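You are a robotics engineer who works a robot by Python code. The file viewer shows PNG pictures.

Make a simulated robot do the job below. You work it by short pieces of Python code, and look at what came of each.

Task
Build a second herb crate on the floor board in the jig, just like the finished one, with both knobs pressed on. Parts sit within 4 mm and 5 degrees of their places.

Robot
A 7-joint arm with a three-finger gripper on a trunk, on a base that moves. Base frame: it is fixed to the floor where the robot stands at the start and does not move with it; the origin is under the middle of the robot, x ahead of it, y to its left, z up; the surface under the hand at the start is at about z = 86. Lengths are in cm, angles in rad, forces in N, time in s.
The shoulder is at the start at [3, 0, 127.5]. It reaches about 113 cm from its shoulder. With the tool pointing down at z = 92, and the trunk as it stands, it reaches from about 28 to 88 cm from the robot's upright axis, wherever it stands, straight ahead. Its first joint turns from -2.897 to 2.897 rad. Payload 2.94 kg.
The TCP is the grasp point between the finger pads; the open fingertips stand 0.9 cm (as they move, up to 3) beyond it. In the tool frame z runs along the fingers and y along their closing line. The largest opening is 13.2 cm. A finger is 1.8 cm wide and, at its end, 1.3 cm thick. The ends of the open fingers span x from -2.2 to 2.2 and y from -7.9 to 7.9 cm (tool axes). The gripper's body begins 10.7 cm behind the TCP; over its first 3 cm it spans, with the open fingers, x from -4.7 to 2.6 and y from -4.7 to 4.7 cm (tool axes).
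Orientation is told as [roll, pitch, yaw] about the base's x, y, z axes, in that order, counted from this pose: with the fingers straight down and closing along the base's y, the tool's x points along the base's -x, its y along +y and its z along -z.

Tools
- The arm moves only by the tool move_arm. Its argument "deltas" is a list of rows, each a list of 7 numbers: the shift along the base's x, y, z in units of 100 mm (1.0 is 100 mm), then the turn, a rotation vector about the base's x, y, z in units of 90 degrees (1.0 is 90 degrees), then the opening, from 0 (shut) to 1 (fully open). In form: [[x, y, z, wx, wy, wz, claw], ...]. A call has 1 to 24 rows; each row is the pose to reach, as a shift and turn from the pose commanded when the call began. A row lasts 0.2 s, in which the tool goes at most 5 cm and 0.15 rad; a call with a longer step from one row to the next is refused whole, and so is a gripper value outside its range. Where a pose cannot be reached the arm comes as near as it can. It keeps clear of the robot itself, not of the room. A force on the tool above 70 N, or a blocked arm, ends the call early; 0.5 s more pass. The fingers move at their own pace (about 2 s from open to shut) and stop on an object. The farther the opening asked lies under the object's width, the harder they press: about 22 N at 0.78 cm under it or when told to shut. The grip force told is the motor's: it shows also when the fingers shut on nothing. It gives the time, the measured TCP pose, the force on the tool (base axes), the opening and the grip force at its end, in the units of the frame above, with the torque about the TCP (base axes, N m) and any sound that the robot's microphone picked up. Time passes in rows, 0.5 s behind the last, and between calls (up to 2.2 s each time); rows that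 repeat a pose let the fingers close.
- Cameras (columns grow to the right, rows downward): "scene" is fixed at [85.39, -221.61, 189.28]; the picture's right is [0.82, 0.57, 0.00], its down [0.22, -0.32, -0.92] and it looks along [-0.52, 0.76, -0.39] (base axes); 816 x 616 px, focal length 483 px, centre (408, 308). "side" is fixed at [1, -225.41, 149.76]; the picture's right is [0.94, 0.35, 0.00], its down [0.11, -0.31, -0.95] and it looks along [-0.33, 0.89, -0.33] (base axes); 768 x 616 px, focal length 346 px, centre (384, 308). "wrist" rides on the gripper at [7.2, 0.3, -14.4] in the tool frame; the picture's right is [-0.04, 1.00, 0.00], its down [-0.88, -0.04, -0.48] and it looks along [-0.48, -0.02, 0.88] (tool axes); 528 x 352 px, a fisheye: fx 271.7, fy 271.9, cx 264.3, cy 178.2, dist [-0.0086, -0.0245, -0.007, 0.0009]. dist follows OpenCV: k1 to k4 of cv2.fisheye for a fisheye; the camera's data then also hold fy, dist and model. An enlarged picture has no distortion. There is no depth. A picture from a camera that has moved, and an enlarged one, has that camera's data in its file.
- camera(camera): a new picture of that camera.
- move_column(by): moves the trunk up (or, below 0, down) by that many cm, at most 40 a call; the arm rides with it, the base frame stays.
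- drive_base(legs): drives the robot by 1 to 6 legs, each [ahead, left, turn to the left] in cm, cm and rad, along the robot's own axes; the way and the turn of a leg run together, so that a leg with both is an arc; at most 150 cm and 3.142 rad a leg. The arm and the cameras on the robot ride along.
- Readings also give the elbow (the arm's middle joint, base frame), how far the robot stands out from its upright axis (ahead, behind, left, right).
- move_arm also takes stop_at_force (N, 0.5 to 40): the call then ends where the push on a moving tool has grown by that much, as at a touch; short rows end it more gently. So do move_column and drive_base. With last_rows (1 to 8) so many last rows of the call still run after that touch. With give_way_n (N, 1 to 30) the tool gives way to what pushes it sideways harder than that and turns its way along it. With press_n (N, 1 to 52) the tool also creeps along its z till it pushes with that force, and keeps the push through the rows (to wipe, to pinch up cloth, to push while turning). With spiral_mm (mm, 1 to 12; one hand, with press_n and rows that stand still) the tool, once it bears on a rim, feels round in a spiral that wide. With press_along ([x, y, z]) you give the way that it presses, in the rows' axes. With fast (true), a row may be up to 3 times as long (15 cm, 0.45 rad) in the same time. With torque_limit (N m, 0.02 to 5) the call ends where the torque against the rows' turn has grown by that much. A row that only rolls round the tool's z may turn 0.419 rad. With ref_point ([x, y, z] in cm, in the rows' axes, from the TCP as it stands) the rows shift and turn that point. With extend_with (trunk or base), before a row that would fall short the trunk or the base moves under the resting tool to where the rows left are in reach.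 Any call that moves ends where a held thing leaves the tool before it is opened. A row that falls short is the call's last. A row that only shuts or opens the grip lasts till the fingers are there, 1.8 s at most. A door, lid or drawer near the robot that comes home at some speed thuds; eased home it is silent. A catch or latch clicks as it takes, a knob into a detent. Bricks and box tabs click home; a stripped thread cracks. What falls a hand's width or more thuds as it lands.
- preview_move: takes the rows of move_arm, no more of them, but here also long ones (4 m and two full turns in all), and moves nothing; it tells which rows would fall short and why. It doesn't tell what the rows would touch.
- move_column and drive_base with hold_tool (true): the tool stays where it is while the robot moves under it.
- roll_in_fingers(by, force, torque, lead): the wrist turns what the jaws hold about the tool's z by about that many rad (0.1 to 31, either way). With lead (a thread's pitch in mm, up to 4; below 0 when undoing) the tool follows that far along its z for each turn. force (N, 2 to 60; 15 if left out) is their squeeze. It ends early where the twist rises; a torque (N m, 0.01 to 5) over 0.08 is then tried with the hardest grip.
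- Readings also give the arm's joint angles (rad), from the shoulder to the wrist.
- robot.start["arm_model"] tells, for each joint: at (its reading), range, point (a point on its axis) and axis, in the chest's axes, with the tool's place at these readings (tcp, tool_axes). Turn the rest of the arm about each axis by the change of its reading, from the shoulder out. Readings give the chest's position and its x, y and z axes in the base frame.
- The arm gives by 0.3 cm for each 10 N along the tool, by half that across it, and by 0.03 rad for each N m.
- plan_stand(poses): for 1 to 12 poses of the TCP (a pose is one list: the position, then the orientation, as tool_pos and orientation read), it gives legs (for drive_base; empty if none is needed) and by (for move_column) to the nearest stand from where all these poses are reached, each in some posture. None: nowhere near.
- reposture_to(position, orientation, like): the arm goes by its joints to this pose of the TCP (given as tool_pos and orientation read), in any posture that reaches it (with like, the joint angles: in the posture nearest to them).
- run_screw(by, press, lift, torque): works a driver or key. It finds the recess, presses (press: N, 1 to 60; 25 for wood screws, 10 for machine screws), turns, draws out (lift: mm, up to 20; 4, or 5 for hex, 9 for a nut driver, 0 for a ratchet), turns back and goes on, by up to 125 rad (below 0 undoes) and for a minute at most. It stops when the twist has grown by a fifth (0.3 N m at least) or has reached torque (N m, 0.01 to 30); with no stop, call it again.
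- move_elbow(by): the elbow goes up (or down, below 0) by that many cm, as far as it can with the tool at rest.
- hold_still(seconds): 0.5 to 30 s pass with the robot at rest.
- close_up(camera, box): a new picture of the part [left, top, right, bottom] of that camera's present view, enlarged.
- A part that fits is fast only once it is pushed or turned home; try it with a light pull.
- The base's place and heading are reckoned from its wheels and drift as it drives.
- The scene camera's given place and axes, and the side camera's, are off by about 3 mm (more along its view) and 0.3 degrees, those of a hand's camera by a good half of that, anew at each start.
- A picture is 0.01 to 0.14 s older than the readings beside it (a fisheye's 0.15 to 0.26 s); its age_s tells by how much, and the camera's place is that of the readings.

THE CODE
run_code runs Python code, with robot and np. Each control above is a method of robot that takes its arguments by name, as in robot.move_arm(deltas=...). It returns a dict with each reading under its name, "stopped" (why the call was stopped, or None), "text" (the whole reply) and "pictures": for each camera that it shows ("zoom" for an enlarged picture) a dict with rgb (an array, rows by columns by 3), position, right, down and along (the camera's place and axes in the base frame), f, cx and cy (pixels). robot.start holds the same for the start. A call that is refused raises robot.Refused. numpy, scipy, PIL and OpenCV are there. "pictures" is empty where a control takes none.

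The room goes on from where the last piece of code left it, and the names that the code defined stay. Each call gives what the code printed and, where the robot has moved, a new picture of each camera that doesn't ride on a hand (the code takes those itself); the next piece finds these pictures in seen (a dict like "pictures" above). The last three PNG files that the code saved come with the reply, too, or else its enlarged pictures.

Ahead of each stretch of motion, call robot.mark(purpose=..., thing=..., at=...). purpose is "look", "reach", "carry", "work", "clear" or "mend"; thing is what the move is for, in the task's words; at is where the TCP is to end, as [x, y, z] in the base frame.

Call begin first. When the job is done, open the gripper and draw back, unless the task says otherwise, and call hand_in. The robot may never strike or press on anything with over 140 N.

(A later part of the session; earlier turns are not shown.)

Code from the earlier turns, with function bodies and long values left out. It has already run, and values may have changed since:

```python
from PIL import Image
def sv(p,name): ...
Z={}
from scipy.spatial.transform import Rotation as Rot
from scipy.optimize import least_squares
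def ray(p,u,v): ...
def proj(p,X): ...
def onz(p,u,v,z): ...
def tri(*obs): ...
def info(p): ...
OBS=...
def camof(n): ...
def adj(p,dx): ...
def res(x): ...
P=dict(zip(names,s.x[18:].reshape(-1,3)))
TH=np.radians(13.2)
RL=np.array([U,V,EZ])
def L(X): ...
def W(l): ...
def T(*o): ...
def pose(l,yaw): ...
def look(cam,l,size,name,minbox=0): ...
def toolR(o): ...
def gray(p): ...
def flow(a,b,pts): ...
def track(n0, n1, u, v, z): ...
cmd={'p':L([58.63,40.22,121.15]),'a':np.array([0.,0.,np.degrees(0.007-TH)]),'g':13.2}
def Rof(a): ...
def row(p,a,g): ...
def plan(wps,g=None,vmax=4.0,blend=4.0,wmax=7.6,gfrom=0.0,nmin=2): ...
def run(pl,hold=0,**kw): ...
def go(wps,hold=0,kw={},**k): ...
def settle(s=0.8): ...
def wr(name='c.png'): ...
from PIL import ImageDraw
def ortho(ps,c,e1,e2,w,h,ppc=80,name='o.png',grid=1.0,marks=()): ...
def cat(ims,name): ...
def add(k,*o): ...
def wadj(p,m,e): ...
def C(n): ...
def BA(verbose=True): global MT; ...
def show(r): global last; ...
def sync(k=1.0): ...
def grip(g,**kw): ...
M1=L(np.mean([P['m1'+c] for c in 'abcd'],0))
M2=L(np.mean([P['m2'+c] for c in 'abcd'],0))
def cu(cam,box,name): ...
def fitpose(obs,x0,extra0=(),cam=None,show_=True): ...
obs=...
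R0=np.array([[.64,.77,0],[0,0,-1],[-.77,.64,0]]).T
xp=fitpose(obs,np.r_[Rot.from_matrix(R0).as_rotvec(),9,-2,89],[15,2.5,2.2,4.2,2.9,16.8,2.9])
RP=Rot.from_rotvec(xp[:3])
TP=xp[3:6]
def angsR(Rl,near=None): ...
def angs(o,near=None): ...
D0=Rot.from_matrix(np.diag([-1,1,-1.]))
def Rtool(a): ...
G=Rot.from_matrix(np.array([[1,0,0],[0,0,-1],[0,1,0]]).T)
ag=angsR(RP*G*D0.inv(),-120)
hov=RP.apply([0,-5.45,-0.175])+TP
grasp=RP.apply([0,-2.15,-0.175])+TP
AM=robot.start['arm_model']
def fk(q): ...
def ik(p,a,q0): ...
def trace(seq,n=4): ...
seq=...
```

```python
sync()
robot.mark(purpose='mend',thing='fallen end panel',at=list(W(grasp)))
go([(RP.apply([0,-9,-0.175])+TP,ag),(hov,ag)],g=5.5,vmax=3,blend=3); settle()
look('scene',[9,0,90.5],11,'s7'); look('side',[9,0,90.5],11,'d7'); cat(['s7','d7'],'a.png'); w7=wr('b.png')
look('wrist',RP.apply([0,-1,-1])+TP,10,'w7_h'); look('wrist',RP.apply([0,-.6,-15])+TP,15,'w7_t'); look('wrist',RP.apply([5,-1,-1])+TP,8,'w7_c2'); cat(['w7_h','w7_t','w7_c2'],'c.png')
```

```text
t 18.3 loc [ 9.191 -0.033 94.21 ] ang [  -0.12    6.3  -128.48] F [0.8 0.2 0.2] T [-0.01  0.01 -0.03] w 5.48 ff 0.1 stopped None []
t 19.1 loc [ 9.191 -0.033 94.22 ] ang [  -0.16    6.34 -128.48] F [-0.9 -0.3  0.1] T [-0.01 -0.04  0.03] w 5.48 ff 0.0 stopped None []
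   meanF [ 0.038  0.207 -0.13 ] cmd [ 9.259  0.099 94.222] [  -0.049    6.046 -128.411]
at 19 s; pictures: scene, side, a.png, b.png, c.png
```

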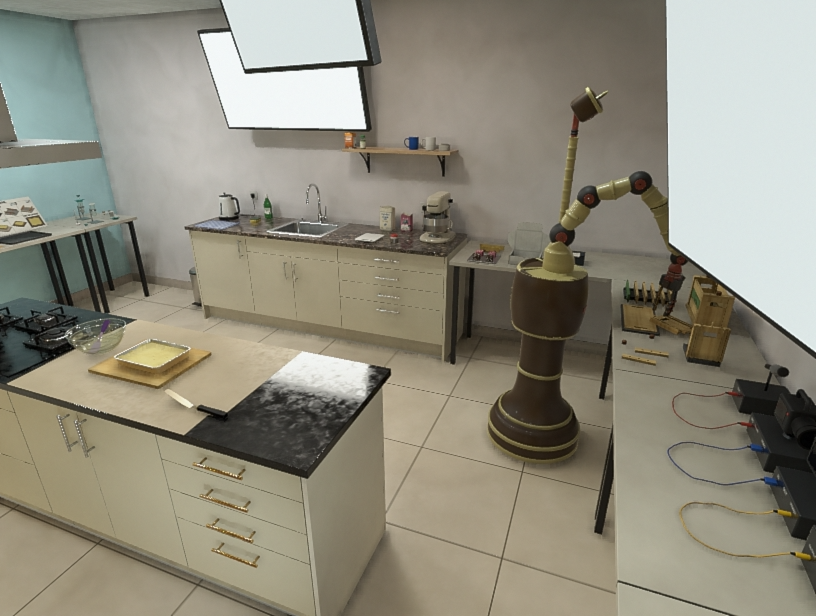

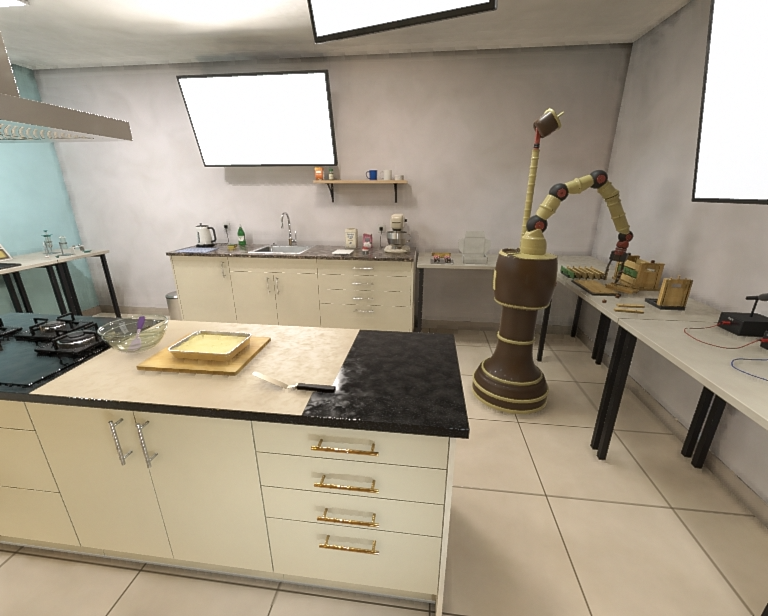

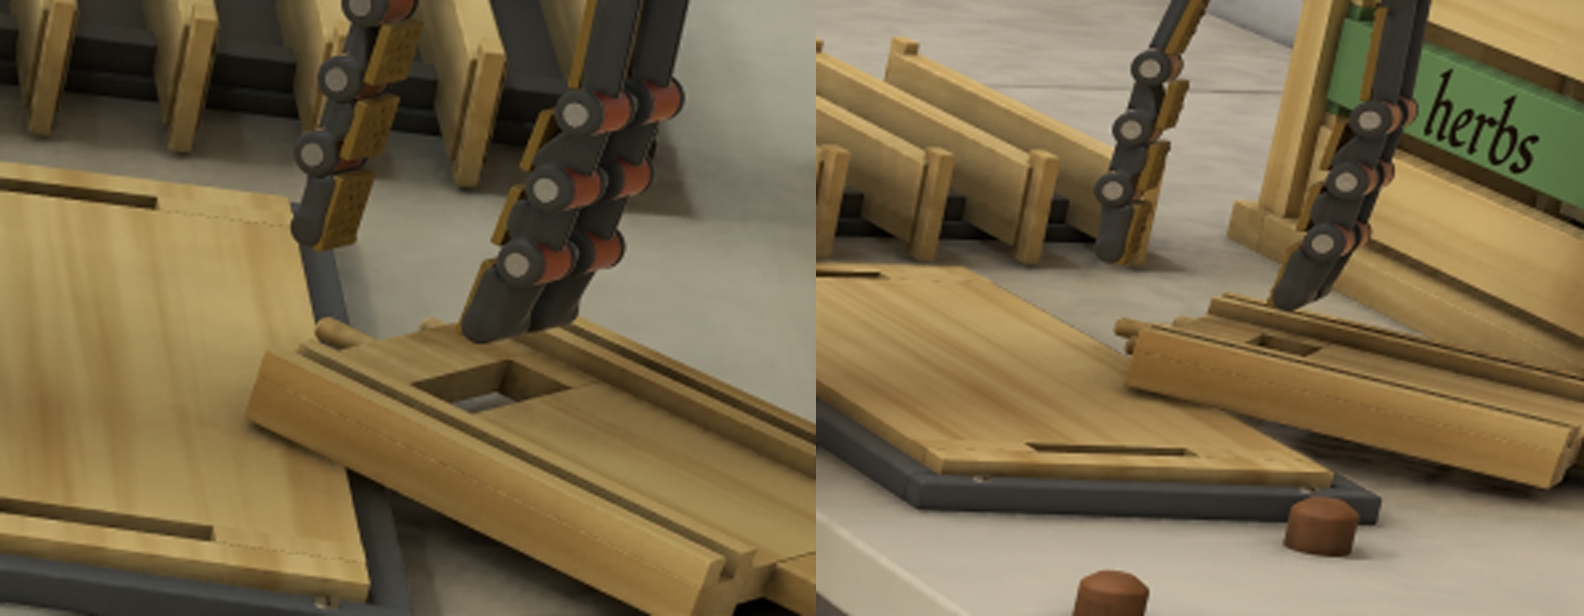

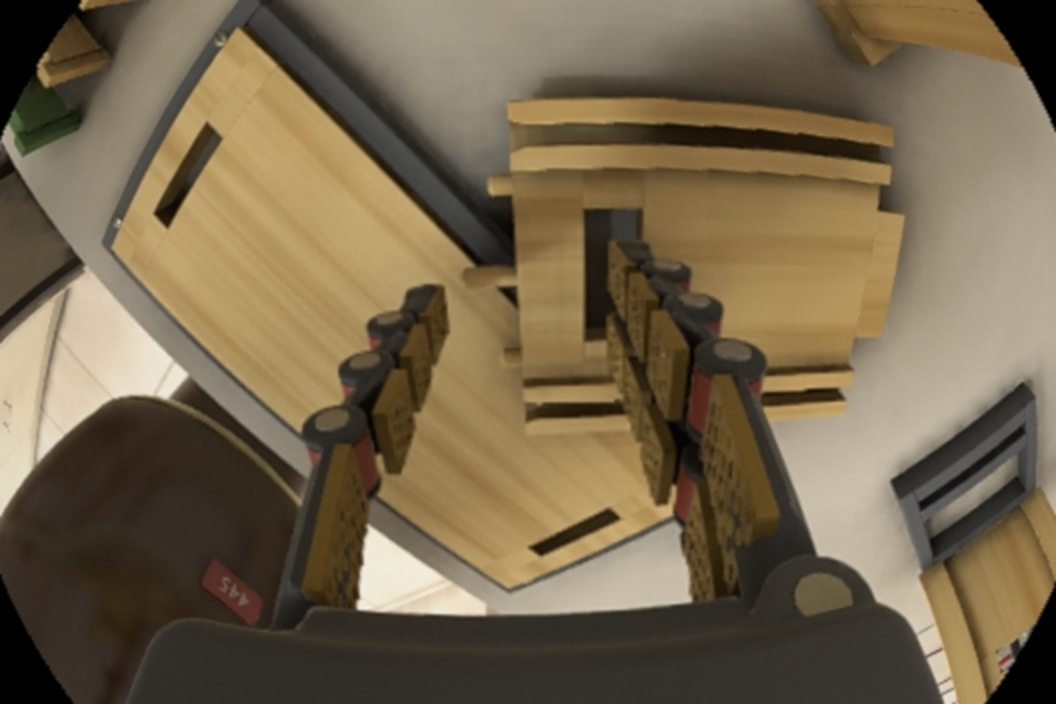

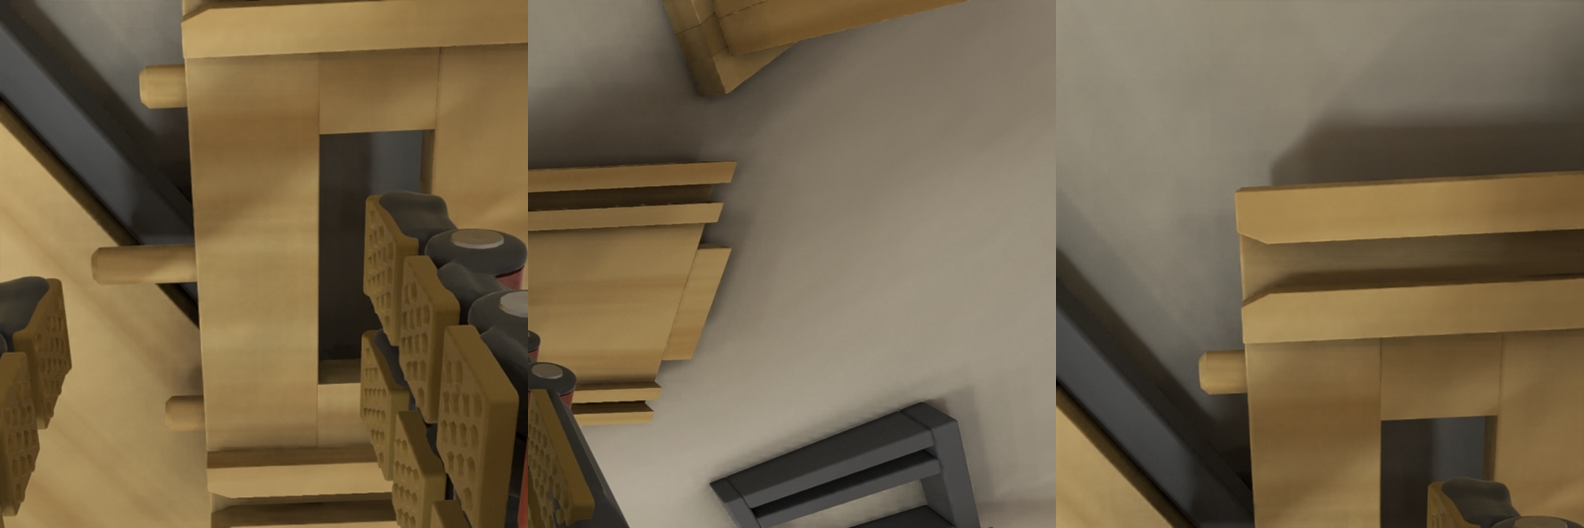

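```python
HH=15.08
obs7=[('w7_h',319,134,[2.69,-.6,-2.5]),('w7_h',435,129,[2.69,-.6,-4.68]),('w7_h',317,385,[-2.69,-.6,-2.5]),('w7_h',185,58,[4.32,-1.3,0]),('w7_h',92,267,[0,0,2.15]),
('w7_c2',180,191,[6.68,-1.3,0]),('w7_c2',188,343,[4.32,-1.3,0]),('w7_t',208,163,[6.68,-1.3,-HH]),('w7_t',189,221,[4.32,-1.3,-HH]),('w7_t',202,249,[2.9,-.57,-16.75]),('w7_t',163,359,[-2.9,-.57,-16.75]),('w7_t',123,424,[-6.68,-1.3,-HH])]
x7=fitpose(obs7,xp[:6]); R7=Rot.from_rotvec(x7[:3]); print(x7[3:]-TP,np.degrees((R7*RP.inv()).as_rotvec()))
def inP(l,R=RP,t=TP): return R.inv().apply(np.array(l)-t)
print('TCP in panel',inP(L(last['tool_pos'])),inP(L(last['tool_pos']),R7,x7[3:]))
def intool(l): return Rtool(angs(last['orientation'])).inv().apply(np.array(l)-L(last['tool_pos']))
for o in [(('s7',355,241),('w7_h',60,280)),(('s7',324,249),('w7_h',71,365))]:
    X,e=T(*o); print(inP(X),intool(X),e)
def onplane(p,u,v,R,t,ax,val):
    o,d=ray(p,u,v); o=R.inv().apply(L(o)-t); d=R.inv().apply(RL@d); return o+d*(val-o[ax])/d[ax]
for uv in [(366,198),(442,200),(362,335),(60,280),(71,365)]: print(onplane(C('w7_h'),*uv,R7,x7[3:],1,-2.7))
print(onplane(C('w7_h'),92,267,R7,x7[3:],1,0))
look('wrist',[0,14,87.9],12,'w7_m2'); look('wrist',[0,-14,87.9],14,'w7_m1'); cat(['w7_m1','w7_m2'],'a.png')
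```

```text
res [[0.8, 0.5], [-0.9, 0.6], [0.5, 0.7], [-1.3, -1.5], [1.9, 0.4], [-0.1, 0.1], [-0.1, -0.9], [0.6, -0.9], [-0.3, 1.0], [-0.1, 1.0], [0.2, -0.7], [-1.0, -0.8]]
[-0.289  0.232  0.141] [ 0.148  0.819 -0.415]
TCP in panel [-0.145 -5.441 -0.204] [-0.168 -5.337 -0.516]
[ 0.848 -2.825  2.625] [ 1.002 -2.823  2.619] [0.15, 0.15]
[-0.855 -2.837  2.605] [-0.701 -2.801  2.616] [0.17, 0.17]
[ 2.036 -2.7   -3.101]
[ 1.943 -2.7   -4.438]
[-0.587 -2.7   -3.108]
[ 0.754 -2.7    2.428]
[-0.963 -2.7    2.415]
[0.01  0.    2.189]
at 19 s; pictures: a.png
```

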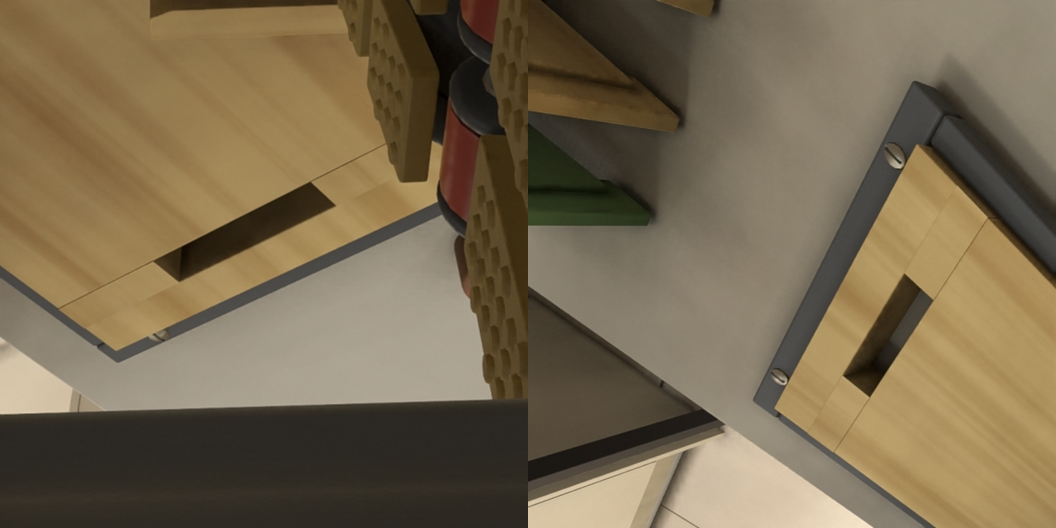

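```python
for k,u,v in [('m1b',154,261),('m1a',181,282),('m1c',311,182),('m1d',336,205),('A',118,351)]: add(k,('w7_m1',u,v))
for k,u,v in [('D',391,145),('C',248,408),('m2c',377,274),('m2d',405,300),('m2b',314,376),('m2a',343,397)]: add(k,('w7_m2',u,v))
BA()
def mort():
    global M1,M2
    M1=L(np.mean([P['m1'+c] for c in 'abcd'],0)); M2=L(np.mean([P['m2'+c] for c in 'abcd'],0)); print('mortises',M1,M2)
mort()
x7=fitpose(obs7+[(n,u,v,q(xp[6:]) if callable(q) else q) for n,u,v,q in obs],xp[:6]); R7=Rot.from_rotvec(x7[:3]); print(x7[3:]-TP,np.degrees((R7*RP.inv()).as_rotvec()))
print('TCP in panel',inP(L(last['tool_pos']),R7,x7[3:]))
for uv in [(366,198),(442,200),(362,335),(60,280),(71,365)]: print(onplane(C('w7_h'),*uv,R7,x7[3:],1,-2.7))
for o in [(('s7',355,241),('w7_h',60,280)),(('s7',324,249),('w7_h',71,365))]:
    X,e=T(*o); print(inP(X,R7,x7[3:]),intool(X),e)
tgt=cmd['p']+RP.apply([0.1,3.5,0.16])
go([(tgt,cmd['a']+[0.05,-0.1,0])],vmax=0.5,kw=dict(stop_at_force=5)); settle(0.5)
look('scene',[9,0,89.5],11,'s8'); look('wrist',RP.apply([0,-1,-1])+TP,10,'w8_h'); cat(['s8','w8_h'],'a.png')
```

```text
off w_f1 A [-0.264  3.278]
  off w_f1 k1 [0.517 3.039]
  off d_floor A [-0.62  -2.587]
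rms 0.5912011630857914 mount [0.016 0.064 0.022] [-0.054  0.06   0.098]
0.0 [0.173 0.389 0.05 ] [-0.07  -0.046  0.152]
2.3 [ 0.016 -0.41   0.028] [0.191 0.056 0.023]
2.8 [-0.046 -0.024  0.069] [-0.028  0.049  0.005]
7.4 [ 0.044 -0.015 -0.143] [ 0.001 -0.008 -0.004]
13.2 [-0.013  0.083 -0.014] [0.05  0.013 0.002]
19.1 [ 0.012 -0.006 -0.016] [-0.008 -0.031 -0.021]
mortises [ -0.112 -13.879  87.905] [-0.132 14.057 87.905]
res [[-0.5, -0.3], [-2.1, -0.8], [1.0, -1.0], [-3.4, -1.0], [2.7, -0.3], [-3.4, 1.1], [-2.2, -0.5], [2.0, -3.4], [1.1, -0.9], [1.9, -0.9], [2.0, -2.0], [0.5, -1.8], [0.1, -0.2], [-1.3, 0.2], [-2.9, -0.7], [1.1, 0.7], [0.0, -3.1], [0.0, 2.2], [-0.0, -5.0], [-0.6, -1.1], [-0.5, 1.0], [0.3, 0.5], [-1.0, 0.2], [-1.5, 0.1], [1.1, 1.4], [-1.8, 0.6], [-0.1, 0.5], [-0.6, 0.4], [-2.1, 0.9], [-3.7, -0.5], [0.2, -0.5], [-3.4, -0.4], [-1.9, -0.7], [-1.1, -4.1], [-1.5, 0.3], [-0.4, -1.3], [-3.2, -0.1], [-0.4, -1.0]]
[-0.095  0.177  0.035] [ 0.062  0.103 -0.014]
TCP in panel [-0.224 -5.417 -0.38 ]
[ 2.024 -2.7   -3.143]
[ 1.924 -2.7   -4.48 ]
[-0.612 -2.7   -3.134]
[ 0.755 -2.7    2.417]
[-0.976 -2.7    2.419]
[ 0.784 -2.796  2.414] [ 1.016 -2.794  2.619] [0.02, 0.02]
[-0.924 -2.803  2.394] [-0.692 -2.772  2.619] [0.01, 0.01]
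t 21.5 loc [ 8.728  0.312 90.8  ] ang [  -0.16    6.34 -128.48] F [-0.1 -0.5 -0.3] T [0.03 0.03 0.01] w 5.48 ff 0.1 stopped None []
t 22.0 loc [ 8.73   0.322 90.81 ] ang [  -0.16    6.34 -128.48] F [-0.7 -0.4  0.2] T [0.04 0.03 0.03] w 5.48 ff 0.2 stopped None []
   meanF [-0.148  0.199  0.   ] cmd [ 8.828  0.274 90.748] [   0.001    5.946 -128.411]
at 22 s; pictures: scene, side, a.png
```

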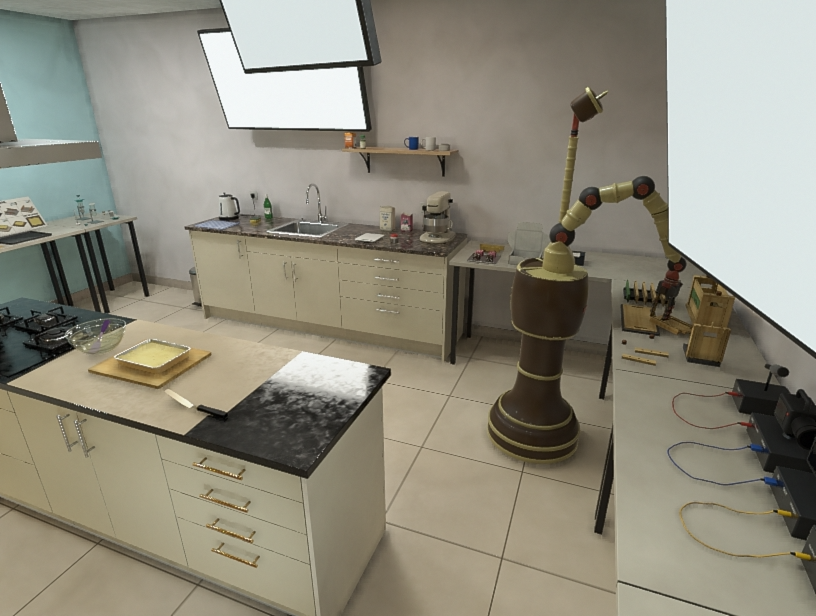

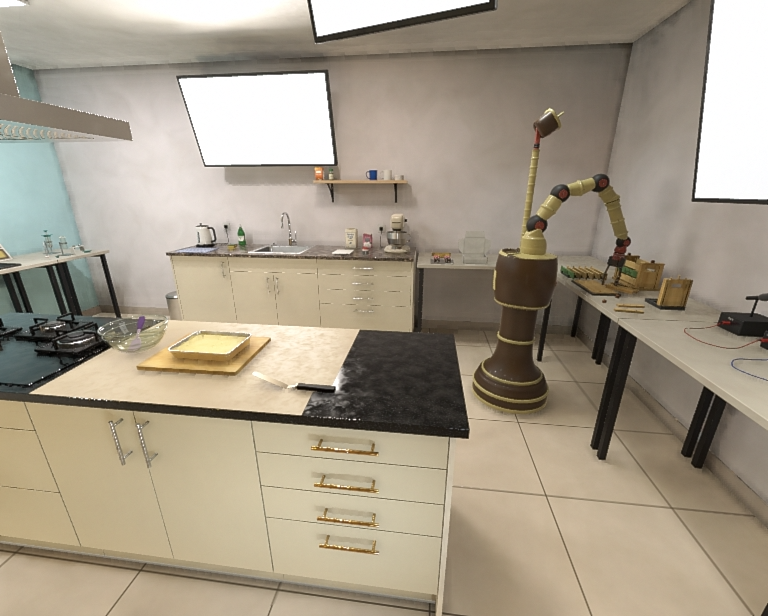

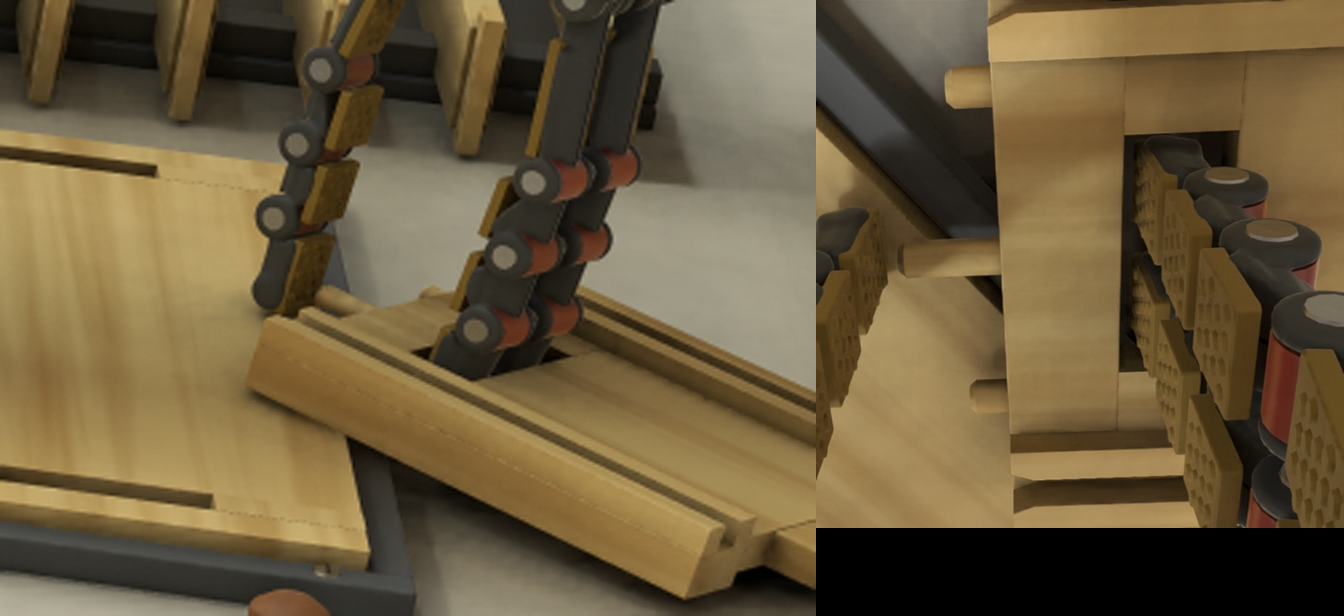

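```python
RP,TP=R7,x7[3:]
p=cmd['p']+RP.apply([0.03,0.12,0.0])
run([(p,cmd['a'],5.5),(p,cmd['a'],0)])
if last['grip_width']>4.0:
    af=np.array([90,0,-180.]); a1=angsR(Rot.from_rotvec(RP.apply([1,0,0])*np.radians(10))*Rtool(cmd['a'])*D0.inv()); print(a1)
    print('bottom then',(Rtool(a1).apply([0,16.6,1.9])+cmd['p']+[0,0,4.5]),'now',Rtool(cmd['a']).apply([0,16.6,1.9])+cmd['p'])
    go([(cmd['p']+[0,0,4.5],a1)],vmax=0.8); settle()
look('scene',[13,-4,91],22,'s9'); look('side',[13,-4,91],22,'d9'); cat(['s9','d9'],'a.png'); w9=wr('b.png')
```

```text
t 23.5 loc [ 8.769  0.354 90.66 ] ang [  -0.14    6.26 -128.65] F [0.  0.2 0.4] T [ 0.03  0.02 -0.02] w 4.62 ff 21.5 stopped None []
[   6.257   13.756 -128.756]
bottom then [20.821 -9.659 89.098] now [ 21.574 -10.016  87.389]
t 25.6 loc [ 8.772  0.323 95.17 ] ang [   6.11   14.   -128.53] F [ 0.4  0.2 -2. ] T [ 0.05  0.06 -0.03] w 4.62 ff 21.7 stopped None []
t 26.4 loc [ 8.729  0.23  95.16 ] ang [   6.11   14.   -128.53] F [ 0.2  0.1 -1.4] T [0.05 0.03 0.01] w 4.62 ff 21.5 stopped None []
   meanF [-0.179 -0.02  -1.51 ] cmd [ 8.833  0.298 95.126] [   6.257   13.756 -128.756]
at 26 s; pictures: scene, side, a.png, b.png
```

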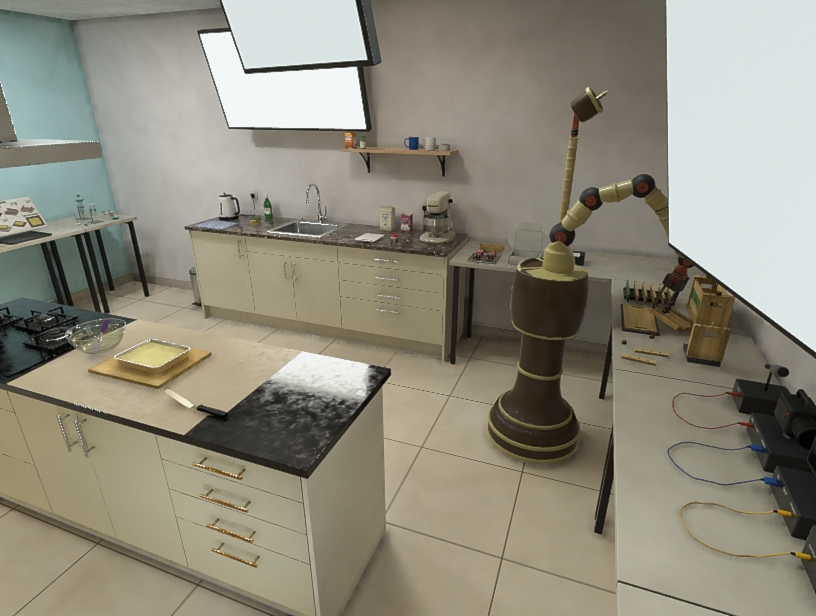

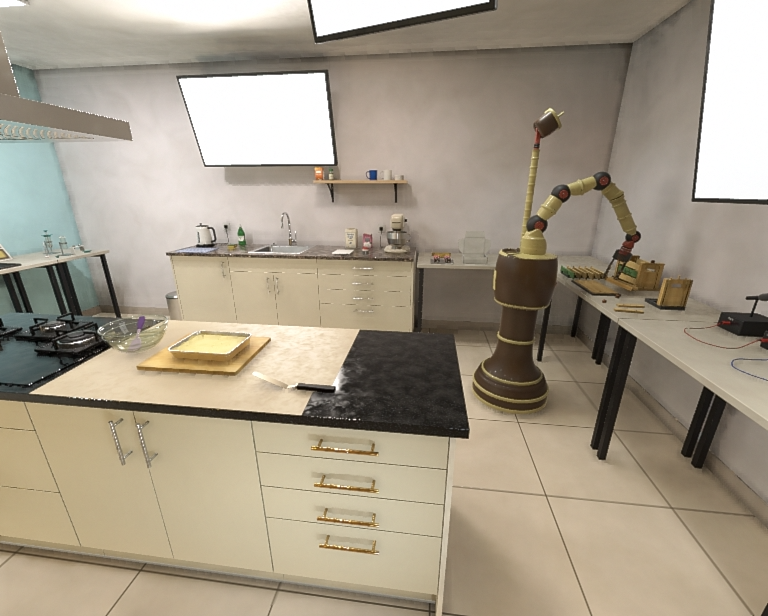

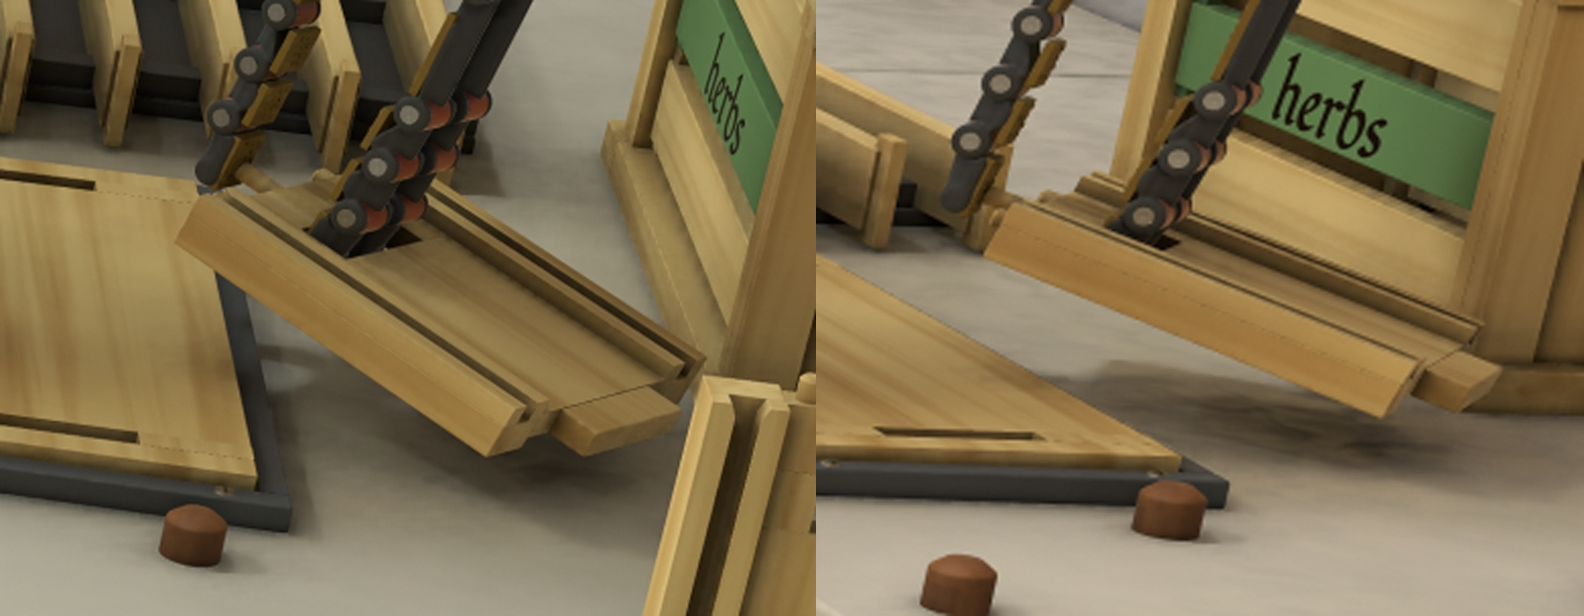

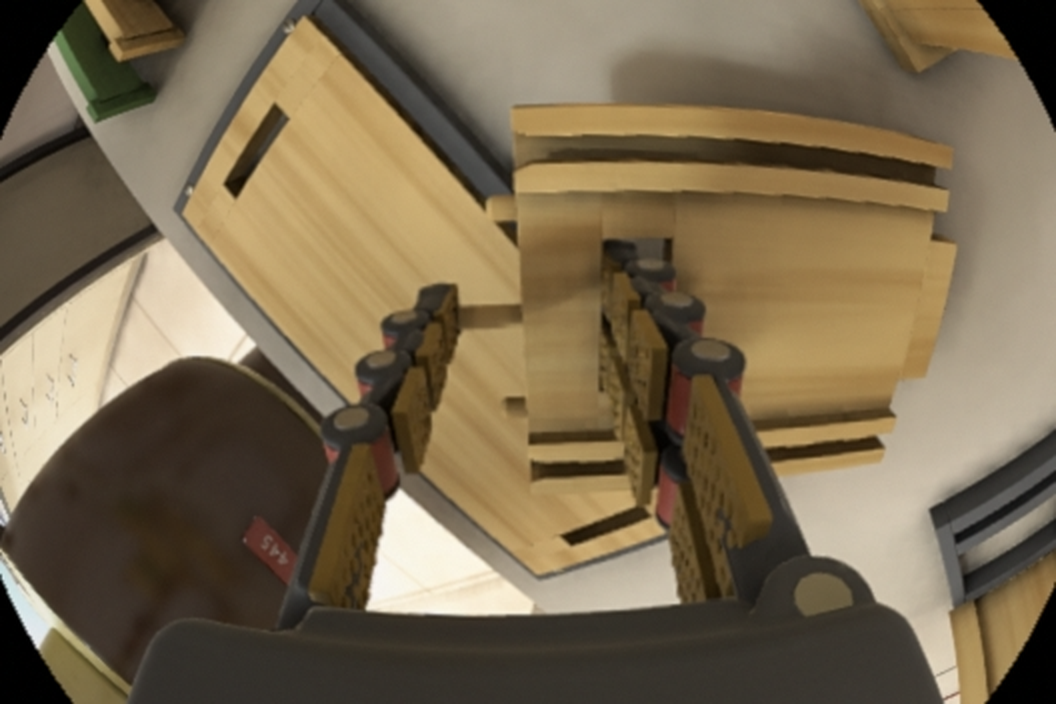

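```python
from scipy.ndimage import map_coordinates, gaussian_filter
def bx(x0,x1,y0,y1,z0,z1): return np.array([[min(x0,x1),min(y0,y1),min(z0,z1)],[max(x0,x1),max(y0,y1),max(z0,z1)]],float)
PANEL=[bx(-4.32,4.32,-.6,.6,-2.5,0),bx(-4.32,4.32,-.6,.6,-HH,-4.69),bx(-2.9,2.9,-.57,.57,-16.75,-HH)]
for s in (1,-1): PANEL+=[bx(s*2.69,s*4.32,-.6,.6,-4.69,-2.5),bx(s*4.32,s*6.68,-.41,1.09,-HH,0),bx(s*4.32,s*5.1,-1.3,-.41,-HH,0),bx(s*5.9,s*6.68,-1.3,-.41,-HH,0)]
MV=13.97
FLOOR=[bx(-7.18,7.18,-MV+.62,MV-.62,-1.8,0)]
for s in (1,-1): FLOOR+=[bx(-7.18,7.18,s*(MV+.62),s*16.12,-1.8,0),bx(3,7.18,s*(MV-.62),s*(MV+.62),-1.8,0),bx(-3,-7.18,s*(MV-.62),s*(MV+.62),-1.8,0)]
def inside(B,X): B=np.array(B); return ((X[:,None]>B[:,0])&(X[:,None]<B[:,1])).all(2).any(1)
def edges(B,step=0.12,keep=None):
    Xs=[];Ds=[]
    for b in B:
        for ax in range(3):
            i,j=[k for k in range(3) if k!=ax]; n=max(2,int((b[1,ax]-b[0,ax])/step)); 
            ts=np.linspace(b[0,ax]+.1,b[1,ax]-.1,min(n,50))
            for a in (0,1):
                for c in (0,1):
                    X=np.zeros((len(ts),3)); X[:,ax]=ts; X[:,i]=b[a,i]; X[:,j]=b[c,j]
                    cnt=sum(inside(B,X+np.eye(3)[i]*si*.01+np.eye(3)[j]*sj*.01).astype(int) for si in (1,-1) for sj in (1,-1))
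                    X=X[cnt==1]; Xs.append(X); Ds.append(np.tile(np.eye(3)[ax],(len(X),1)))
    X,D=np.concatenate(Xs),np.concatenate(Ds)
    if keep: k=keep(X); X,D=X[k],D[k]
    return X,D
def hits(B,R,t,o,X,sh=0.02):
    o=R.inv().apply(o-t); d=R.inv().apply(X-t)-o; B=np.array(B); d=np.where(np.abs(d)<1e-9,1e-9,d)
    t0=(B[:,0]+sh-o)/d[:,None]; t1=(B[:,1]-sh-o)/d[:,None]; a=np.minimum(t0,t1).max(2); b=np.maximum(t0,t1).min(2)
    return ((a<b)&(b>0)&(a<1)).any(1)
def hand(p):
    w=p.get('w',last['grip_width'])/2
    B=[bx(-1.25,1.25,-w-2.1,-w+.08,-5,3.0),bx(-2.55,2.55,w-.08,w+2.1,-5,3.0),bx(-4.7,2.9,-5,5,-17,-10.3)]
    for k in range(4):
        y=w+(3-w)*(k+.5)/4; B+=[bx(-1.25,1.25,-y-2.1,-y+.2,-5-1.4*(k+1),-5-1.4*k),bx(-2.55,2.55,y-.2,y+2.1,-5-1.4*(k+1),-5-1.4*k)]
    return (B,Rtool(angs(p['tool'][1])),L(p['tool'][0]))
def trackobj(B,R,t,names,occ=(),keep=None,rng=(0.35,0.2,0.1,0.06),free=(1,1,1,1,1,1),out=None,ming=2.0,cams=None):
    E,D=edges(B,keep=keep); cams=cams or {n:C(n) for n in names}; t=np.array(t,float); free=np.array(free,bool)
    ims={n:gaussian_filter(Z[n]['rgb'].astype(np.float32),(1,1,0)) for n in names}
    for rg in rng:
        M=[]
        for n in names:
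            p=cams[n]; o=L(p['position']); X=R.apply(E)+t; H,Wd=p['rgb'].shape[:2]
            uv=proj(p,W(X)); dep=(W(X)-p['position'])@p['along']
            ok=(dep>1)&(uv[:,0]>4)&(uv[:,0]<Wd-5)&(uv[:,1]>4)&(uv[:,1]<H-5)
            for b,r_,t_ in [(B,R,t),hand(Z[n])]+list(occ): ok&=~hits(b,r_,t_,o,X)
            if ok.sum()<3: continue
            uv=uv[ok]; tg=proj(p,W(X[ok]+R.apply(D[ok])*.05))-uv; ln=np.linalg.norm(tg,axis=1); tg/=ln[:,None]; nr=tg[:,::-1]*[1,-1]
            ppc=np.median(p['f']/dep[ok]); K=max(2.5,rg*ppc); ss=np.arange(-K-1,K+1.01,.5); prof=0
            for dt in (-2,0,2):
                Q=uv[:,None]+nr[:,None]*ss[None,:,None]+tg[:,None]*dt
                prof=prof+np.stack([map_coordinates(ims[n][...,c],[Q[...,1]-.5,Q[...,0]-.5],order=1,mode='nearest') for c in range(3)],-1)/3
            g=np.linalg.norm(prof[:,2:]-prof[:,:-2],axis=2); s1=ss[1:-1]
            i=np.argmax(g*np.exp(-.5*(s1/K)**2*1.5),1); ar=np.arange(len(i)); good=(i>0)&(i<len(s1)-1); i=np.clip(i,1,len(s1)-2)
            a,b,c=g[ar,i-1],g[ar,i],g[ar,i+1]; off=s1[i]+.5*np.clip((a-c)/(2*np.minimum(a-2*b+c,-1e-6)),-1,1); good&=b>ming
            M.append((n,E[ok][good],(uv+nr*off[:,None])[good],nr[good],np.minimum(1,b[good]/10)*np.minimum(1,np.sqrt(ln[good]/.05/ppc))))
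        def res(y):
            x=np.zeros(6); x[free]=y; R2=Rot.from_rotvec(x[:3])*R
            return np.concatenate([((proj(cams[n],W(R2.apply(e)+t+x[3:]))-q)*nr).sum(1)*w for n,e,q,nr,w in M if len(e)]+[y*.5])
        s=least_squares(res,np.zeros(free.sum()),loss='cauchy',f_scale=max(.6,rg*12)); x=np.zeros(6); x[free]=s.x
        R=Rot.from_rotvec(x[:3])*R; t=t+x[3:]
    print('  fit: n',[len(m[1]) for m in M],'med',np.median(np.abs(s.fun)).round(2))
    if out:
        L_=[]
        for n,e,q,nr,w in M:
            im=Image.fromarray(Z[n]['rgb']); d=ImageDraw.Draw(im)
            if len(e):
                for u,v in proj(cams[n],W(R.apply(e)+t)): d.point((u,v),fill=(255,0,0)); d.point((u-1,v),fill=(255,0,0))
            L_.append(im)
        cat(L_,out)
    return R,t
def toolpose(): return Rtool(angs(last['orientation'])),L(last['tool_pos'])
Rt,tt=toolpose(); Rh=G.inv(); th=np.array([0.1,-0.16,2.0])
Rp,tp=Rt*Rh,Rt.apply(th)+tt
def looks(tag,pts,R=Rot.identity(),t=np.zeros(3)):
    ns=[]
    for i,(cam,q,sz) in enumerate(pts):
        n={'wrist':'w','scene':'s','side':'d'}[cam]+tag+'_%d'%i; look(cam,R.apply(q)+t,sz,n); Z[n]['w']=last['grip_width']; ns.append(n)
    return ns
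PV=[('wrist',[1,-1,-3],15),('wrist',[3,-1,-13],9),('wrist',[-3,-1,-13],9),('scene',[0,0,-8],18),('side',[0,0,-8],18)]
ns=looks('9',PV,Rp,tp)
Rp,tp=trackobj(PANEL,Rp,tp,ns[:3],out='a.png')
Rh,th=Rt.inv()*Rp,Rt.inv().apply(tp-tt); print(np.degrees((Rh*G).as_rotvec()),th)
R2,t2=trackobj(PANEL,Rp,tp,ns[3:],out='b.png'); print(np.degrees((R2*Rp.inv()).as_rotvec()),t2-tp)
```

```text
fit: n [473, 315, 173] med 0.32
[-0.092  0.272  0.097] [ 0.051 -0.156  1.835]
  fit: n [859, 856] med 0.42
[-0.09   0.09  -0.093] [0.101 0.069 0.009]
at 26 s; pictures: a.png, b.png
```

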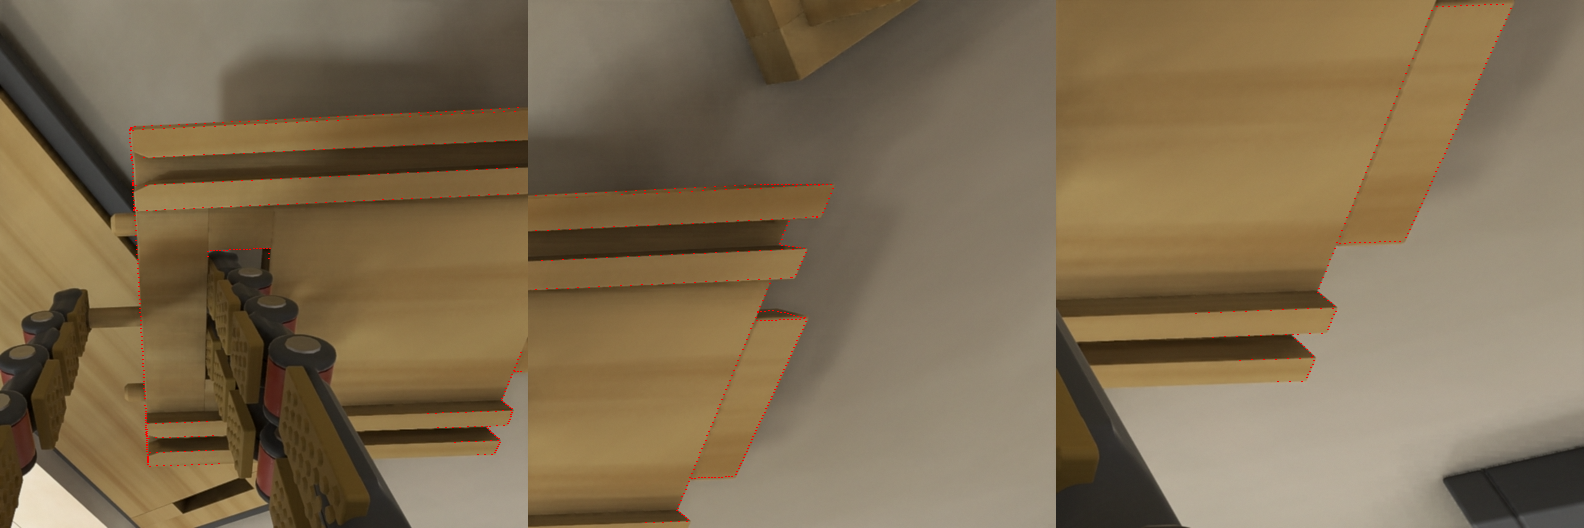

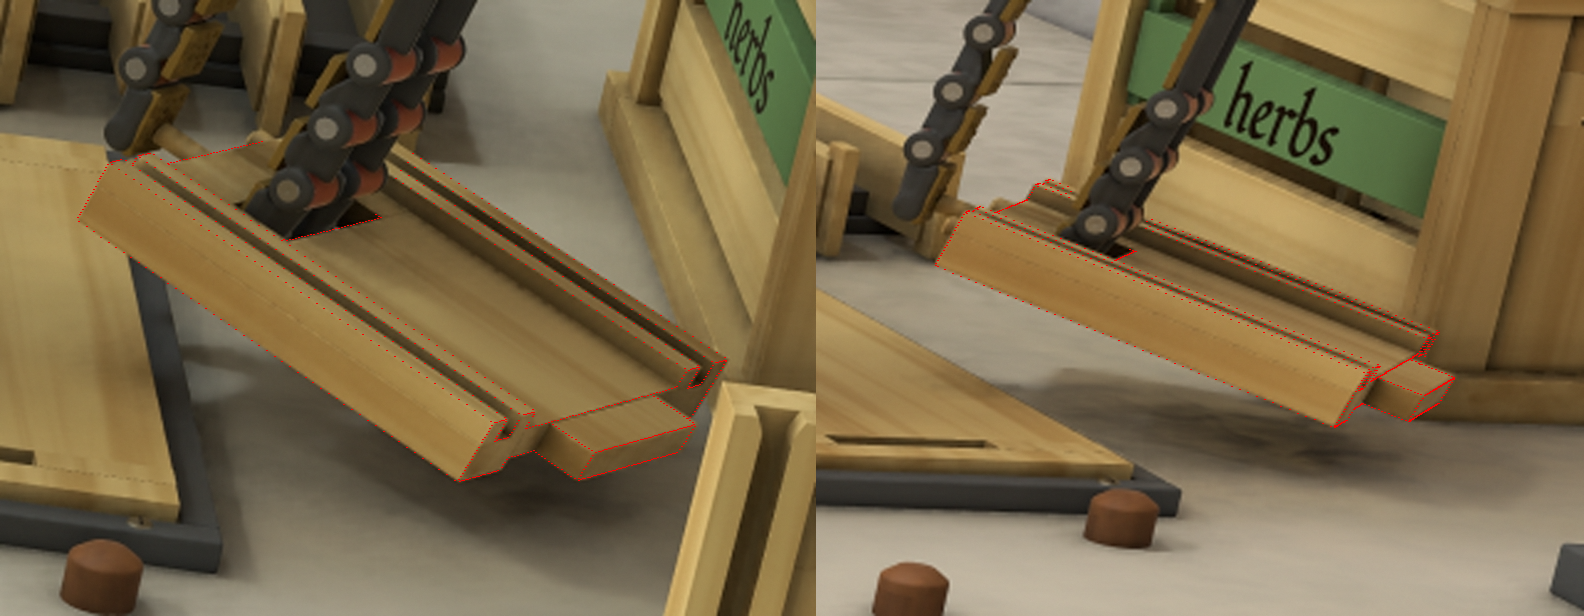

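```python
def toolfor(Ro,to,Rh,th,near=None):
    Rt=Ro*Rh.inv(); return np.array(to)-Rt.apply(th), angsR(Rt*D0.inv(),near)
I3=Rot.identity()
pf,af=toolfor(I3,[M2[0],M2[1],87.9+16.75+0.8],Rh,th,-180); print(pf,af)
cor=np.array([[x,y,z] for b in PANEL for x in b[:,0] for y in b[:,1] for z in b[:,2]])
def low(p,a): return (Rtool(a).apply(Rh.apply(cor)+th)+p)
wps=[]; z0=low(cmd['p'],cmd['a'])[:,2].min()
for s in np.linspace(0,1,7)[1:]:
    a=cmd['a']+(af-cmd['a'])*s; p=cmd['p']+(pf-cmd['p'])*s**1.3; p[2]+=min(z0+s*9,90.2)-low(p,a)[:,2].min(); wps.append((p,a))
wps.append((pf,af)); pl=plan(wps,vmax=2.0,wmax=5.5,blend=1.5); print(len(pl))
for p,a,g in pl[::2]: X=low(p,a); print(p,a,X[:,2].min().round(1),X[:,0].max().round(1))
pv=robot.preview_move(deltas=[row(*x) for x in pl])['text']; print(pv)
if 'every row is in reach' in pv:
    robot.mark(purpose='carry',thing='first end panel',at=list(W(pf-[0,0,2.45])))
    run(pl); settle(1.0)
    Rt,tt=toolpose(); Rp,tp=Rt*Rh,Rt.apply(th)+tt
    ns=looks('10',PV,Rp,tp); w10=wr('c.png')
    Rp,tp=trackobj(PANEL,Rp,tp,ns[:3],out='a.png'); print(np.degrees(Rp.as_rotvec()),tp,Rp.apply([0,0,-16.75])+tp)
    R2,t2=trackobj(PANEL,Rp,tp,ns[3:],out='b.png'); print(np.degrees(R2.as_rotvec()),t2,R2.apply([0,0,-16.75])+t2)
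```

```text
[ -0.175  12.222 105.291] [  90.091    0.428 -179.631]
21
[ 8.763  0.391 95.411] [   7.378   13.578 -129.436] 88.4 23.9
[ 8.27   1.043 97.408] [  15.221   12.331 -134.196] 89.4 23.0
[ 7.59   1.943 99.627] [  24.185   10.906 -139.636] 89.8 21.7
[  6.756   3.048 101.703] [  33.149    9.481 -145.076] 90.1 20.1
[  5.825   4.28  103.325] [  42.114    8.056 -150.516] 90.1 18.3
[  4.825   5.604 104.699] [  51.078    6.631 -155.955] 90.1 16.4
[  3.759   7.015 105.868] [  60.042    5.206 -161.395] 90.1 14.3
[  2.637   8.5   106.643] [  69.006    3.78  -166.835] 90.1 12.1
[  1.467  10.048 106.983] [  77.97     2.355 -172.275] 90.1 9.8
[  0.255  11.653 106.717] [  86.934    0.93  -177.715] 89.9 7.4
[ -0.175  12.222 105.291] [  90.091    0.428 -179.631] 88.7 6.5
every row is in reach
t 31.0 loc [ -0.506  12.267 105.33 ] ang [  89.84    0.38 -179.7 ] F [-0.5  1.4 -1.2] T [ 0.03  0.04 -0.06] w 4.62 ff 21.6 stopped None []
t 32.0 loc [ -0.47   12.248 105.35 ] ang [  89.84    0.2  -179.7 ] F [ 0.2  0.1 -1.7] T [-0.01  0.02  0.  ] w 4.62 ff 21.7 stopped None []
   meanF [-0.163 -0.301 -1.3  ] cmd [ -0.175  12.222 105.291] [  90.091    0.428 -179.631]
  fit: n [474, 321, 159] med 0.35
[-0.015 -0.059 -0.188] [ -0.493  14.067 105.486] [-0.476 14.063 88.736]
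  fit: n [630, 686] med 0.5
[-0.682  0.134 -0.21 ] [ -0.2    14.518 105.544] [-0.24  14.319 88.795]
at 32 s; pictures: scene, side, c.png, a.png, b.png
```

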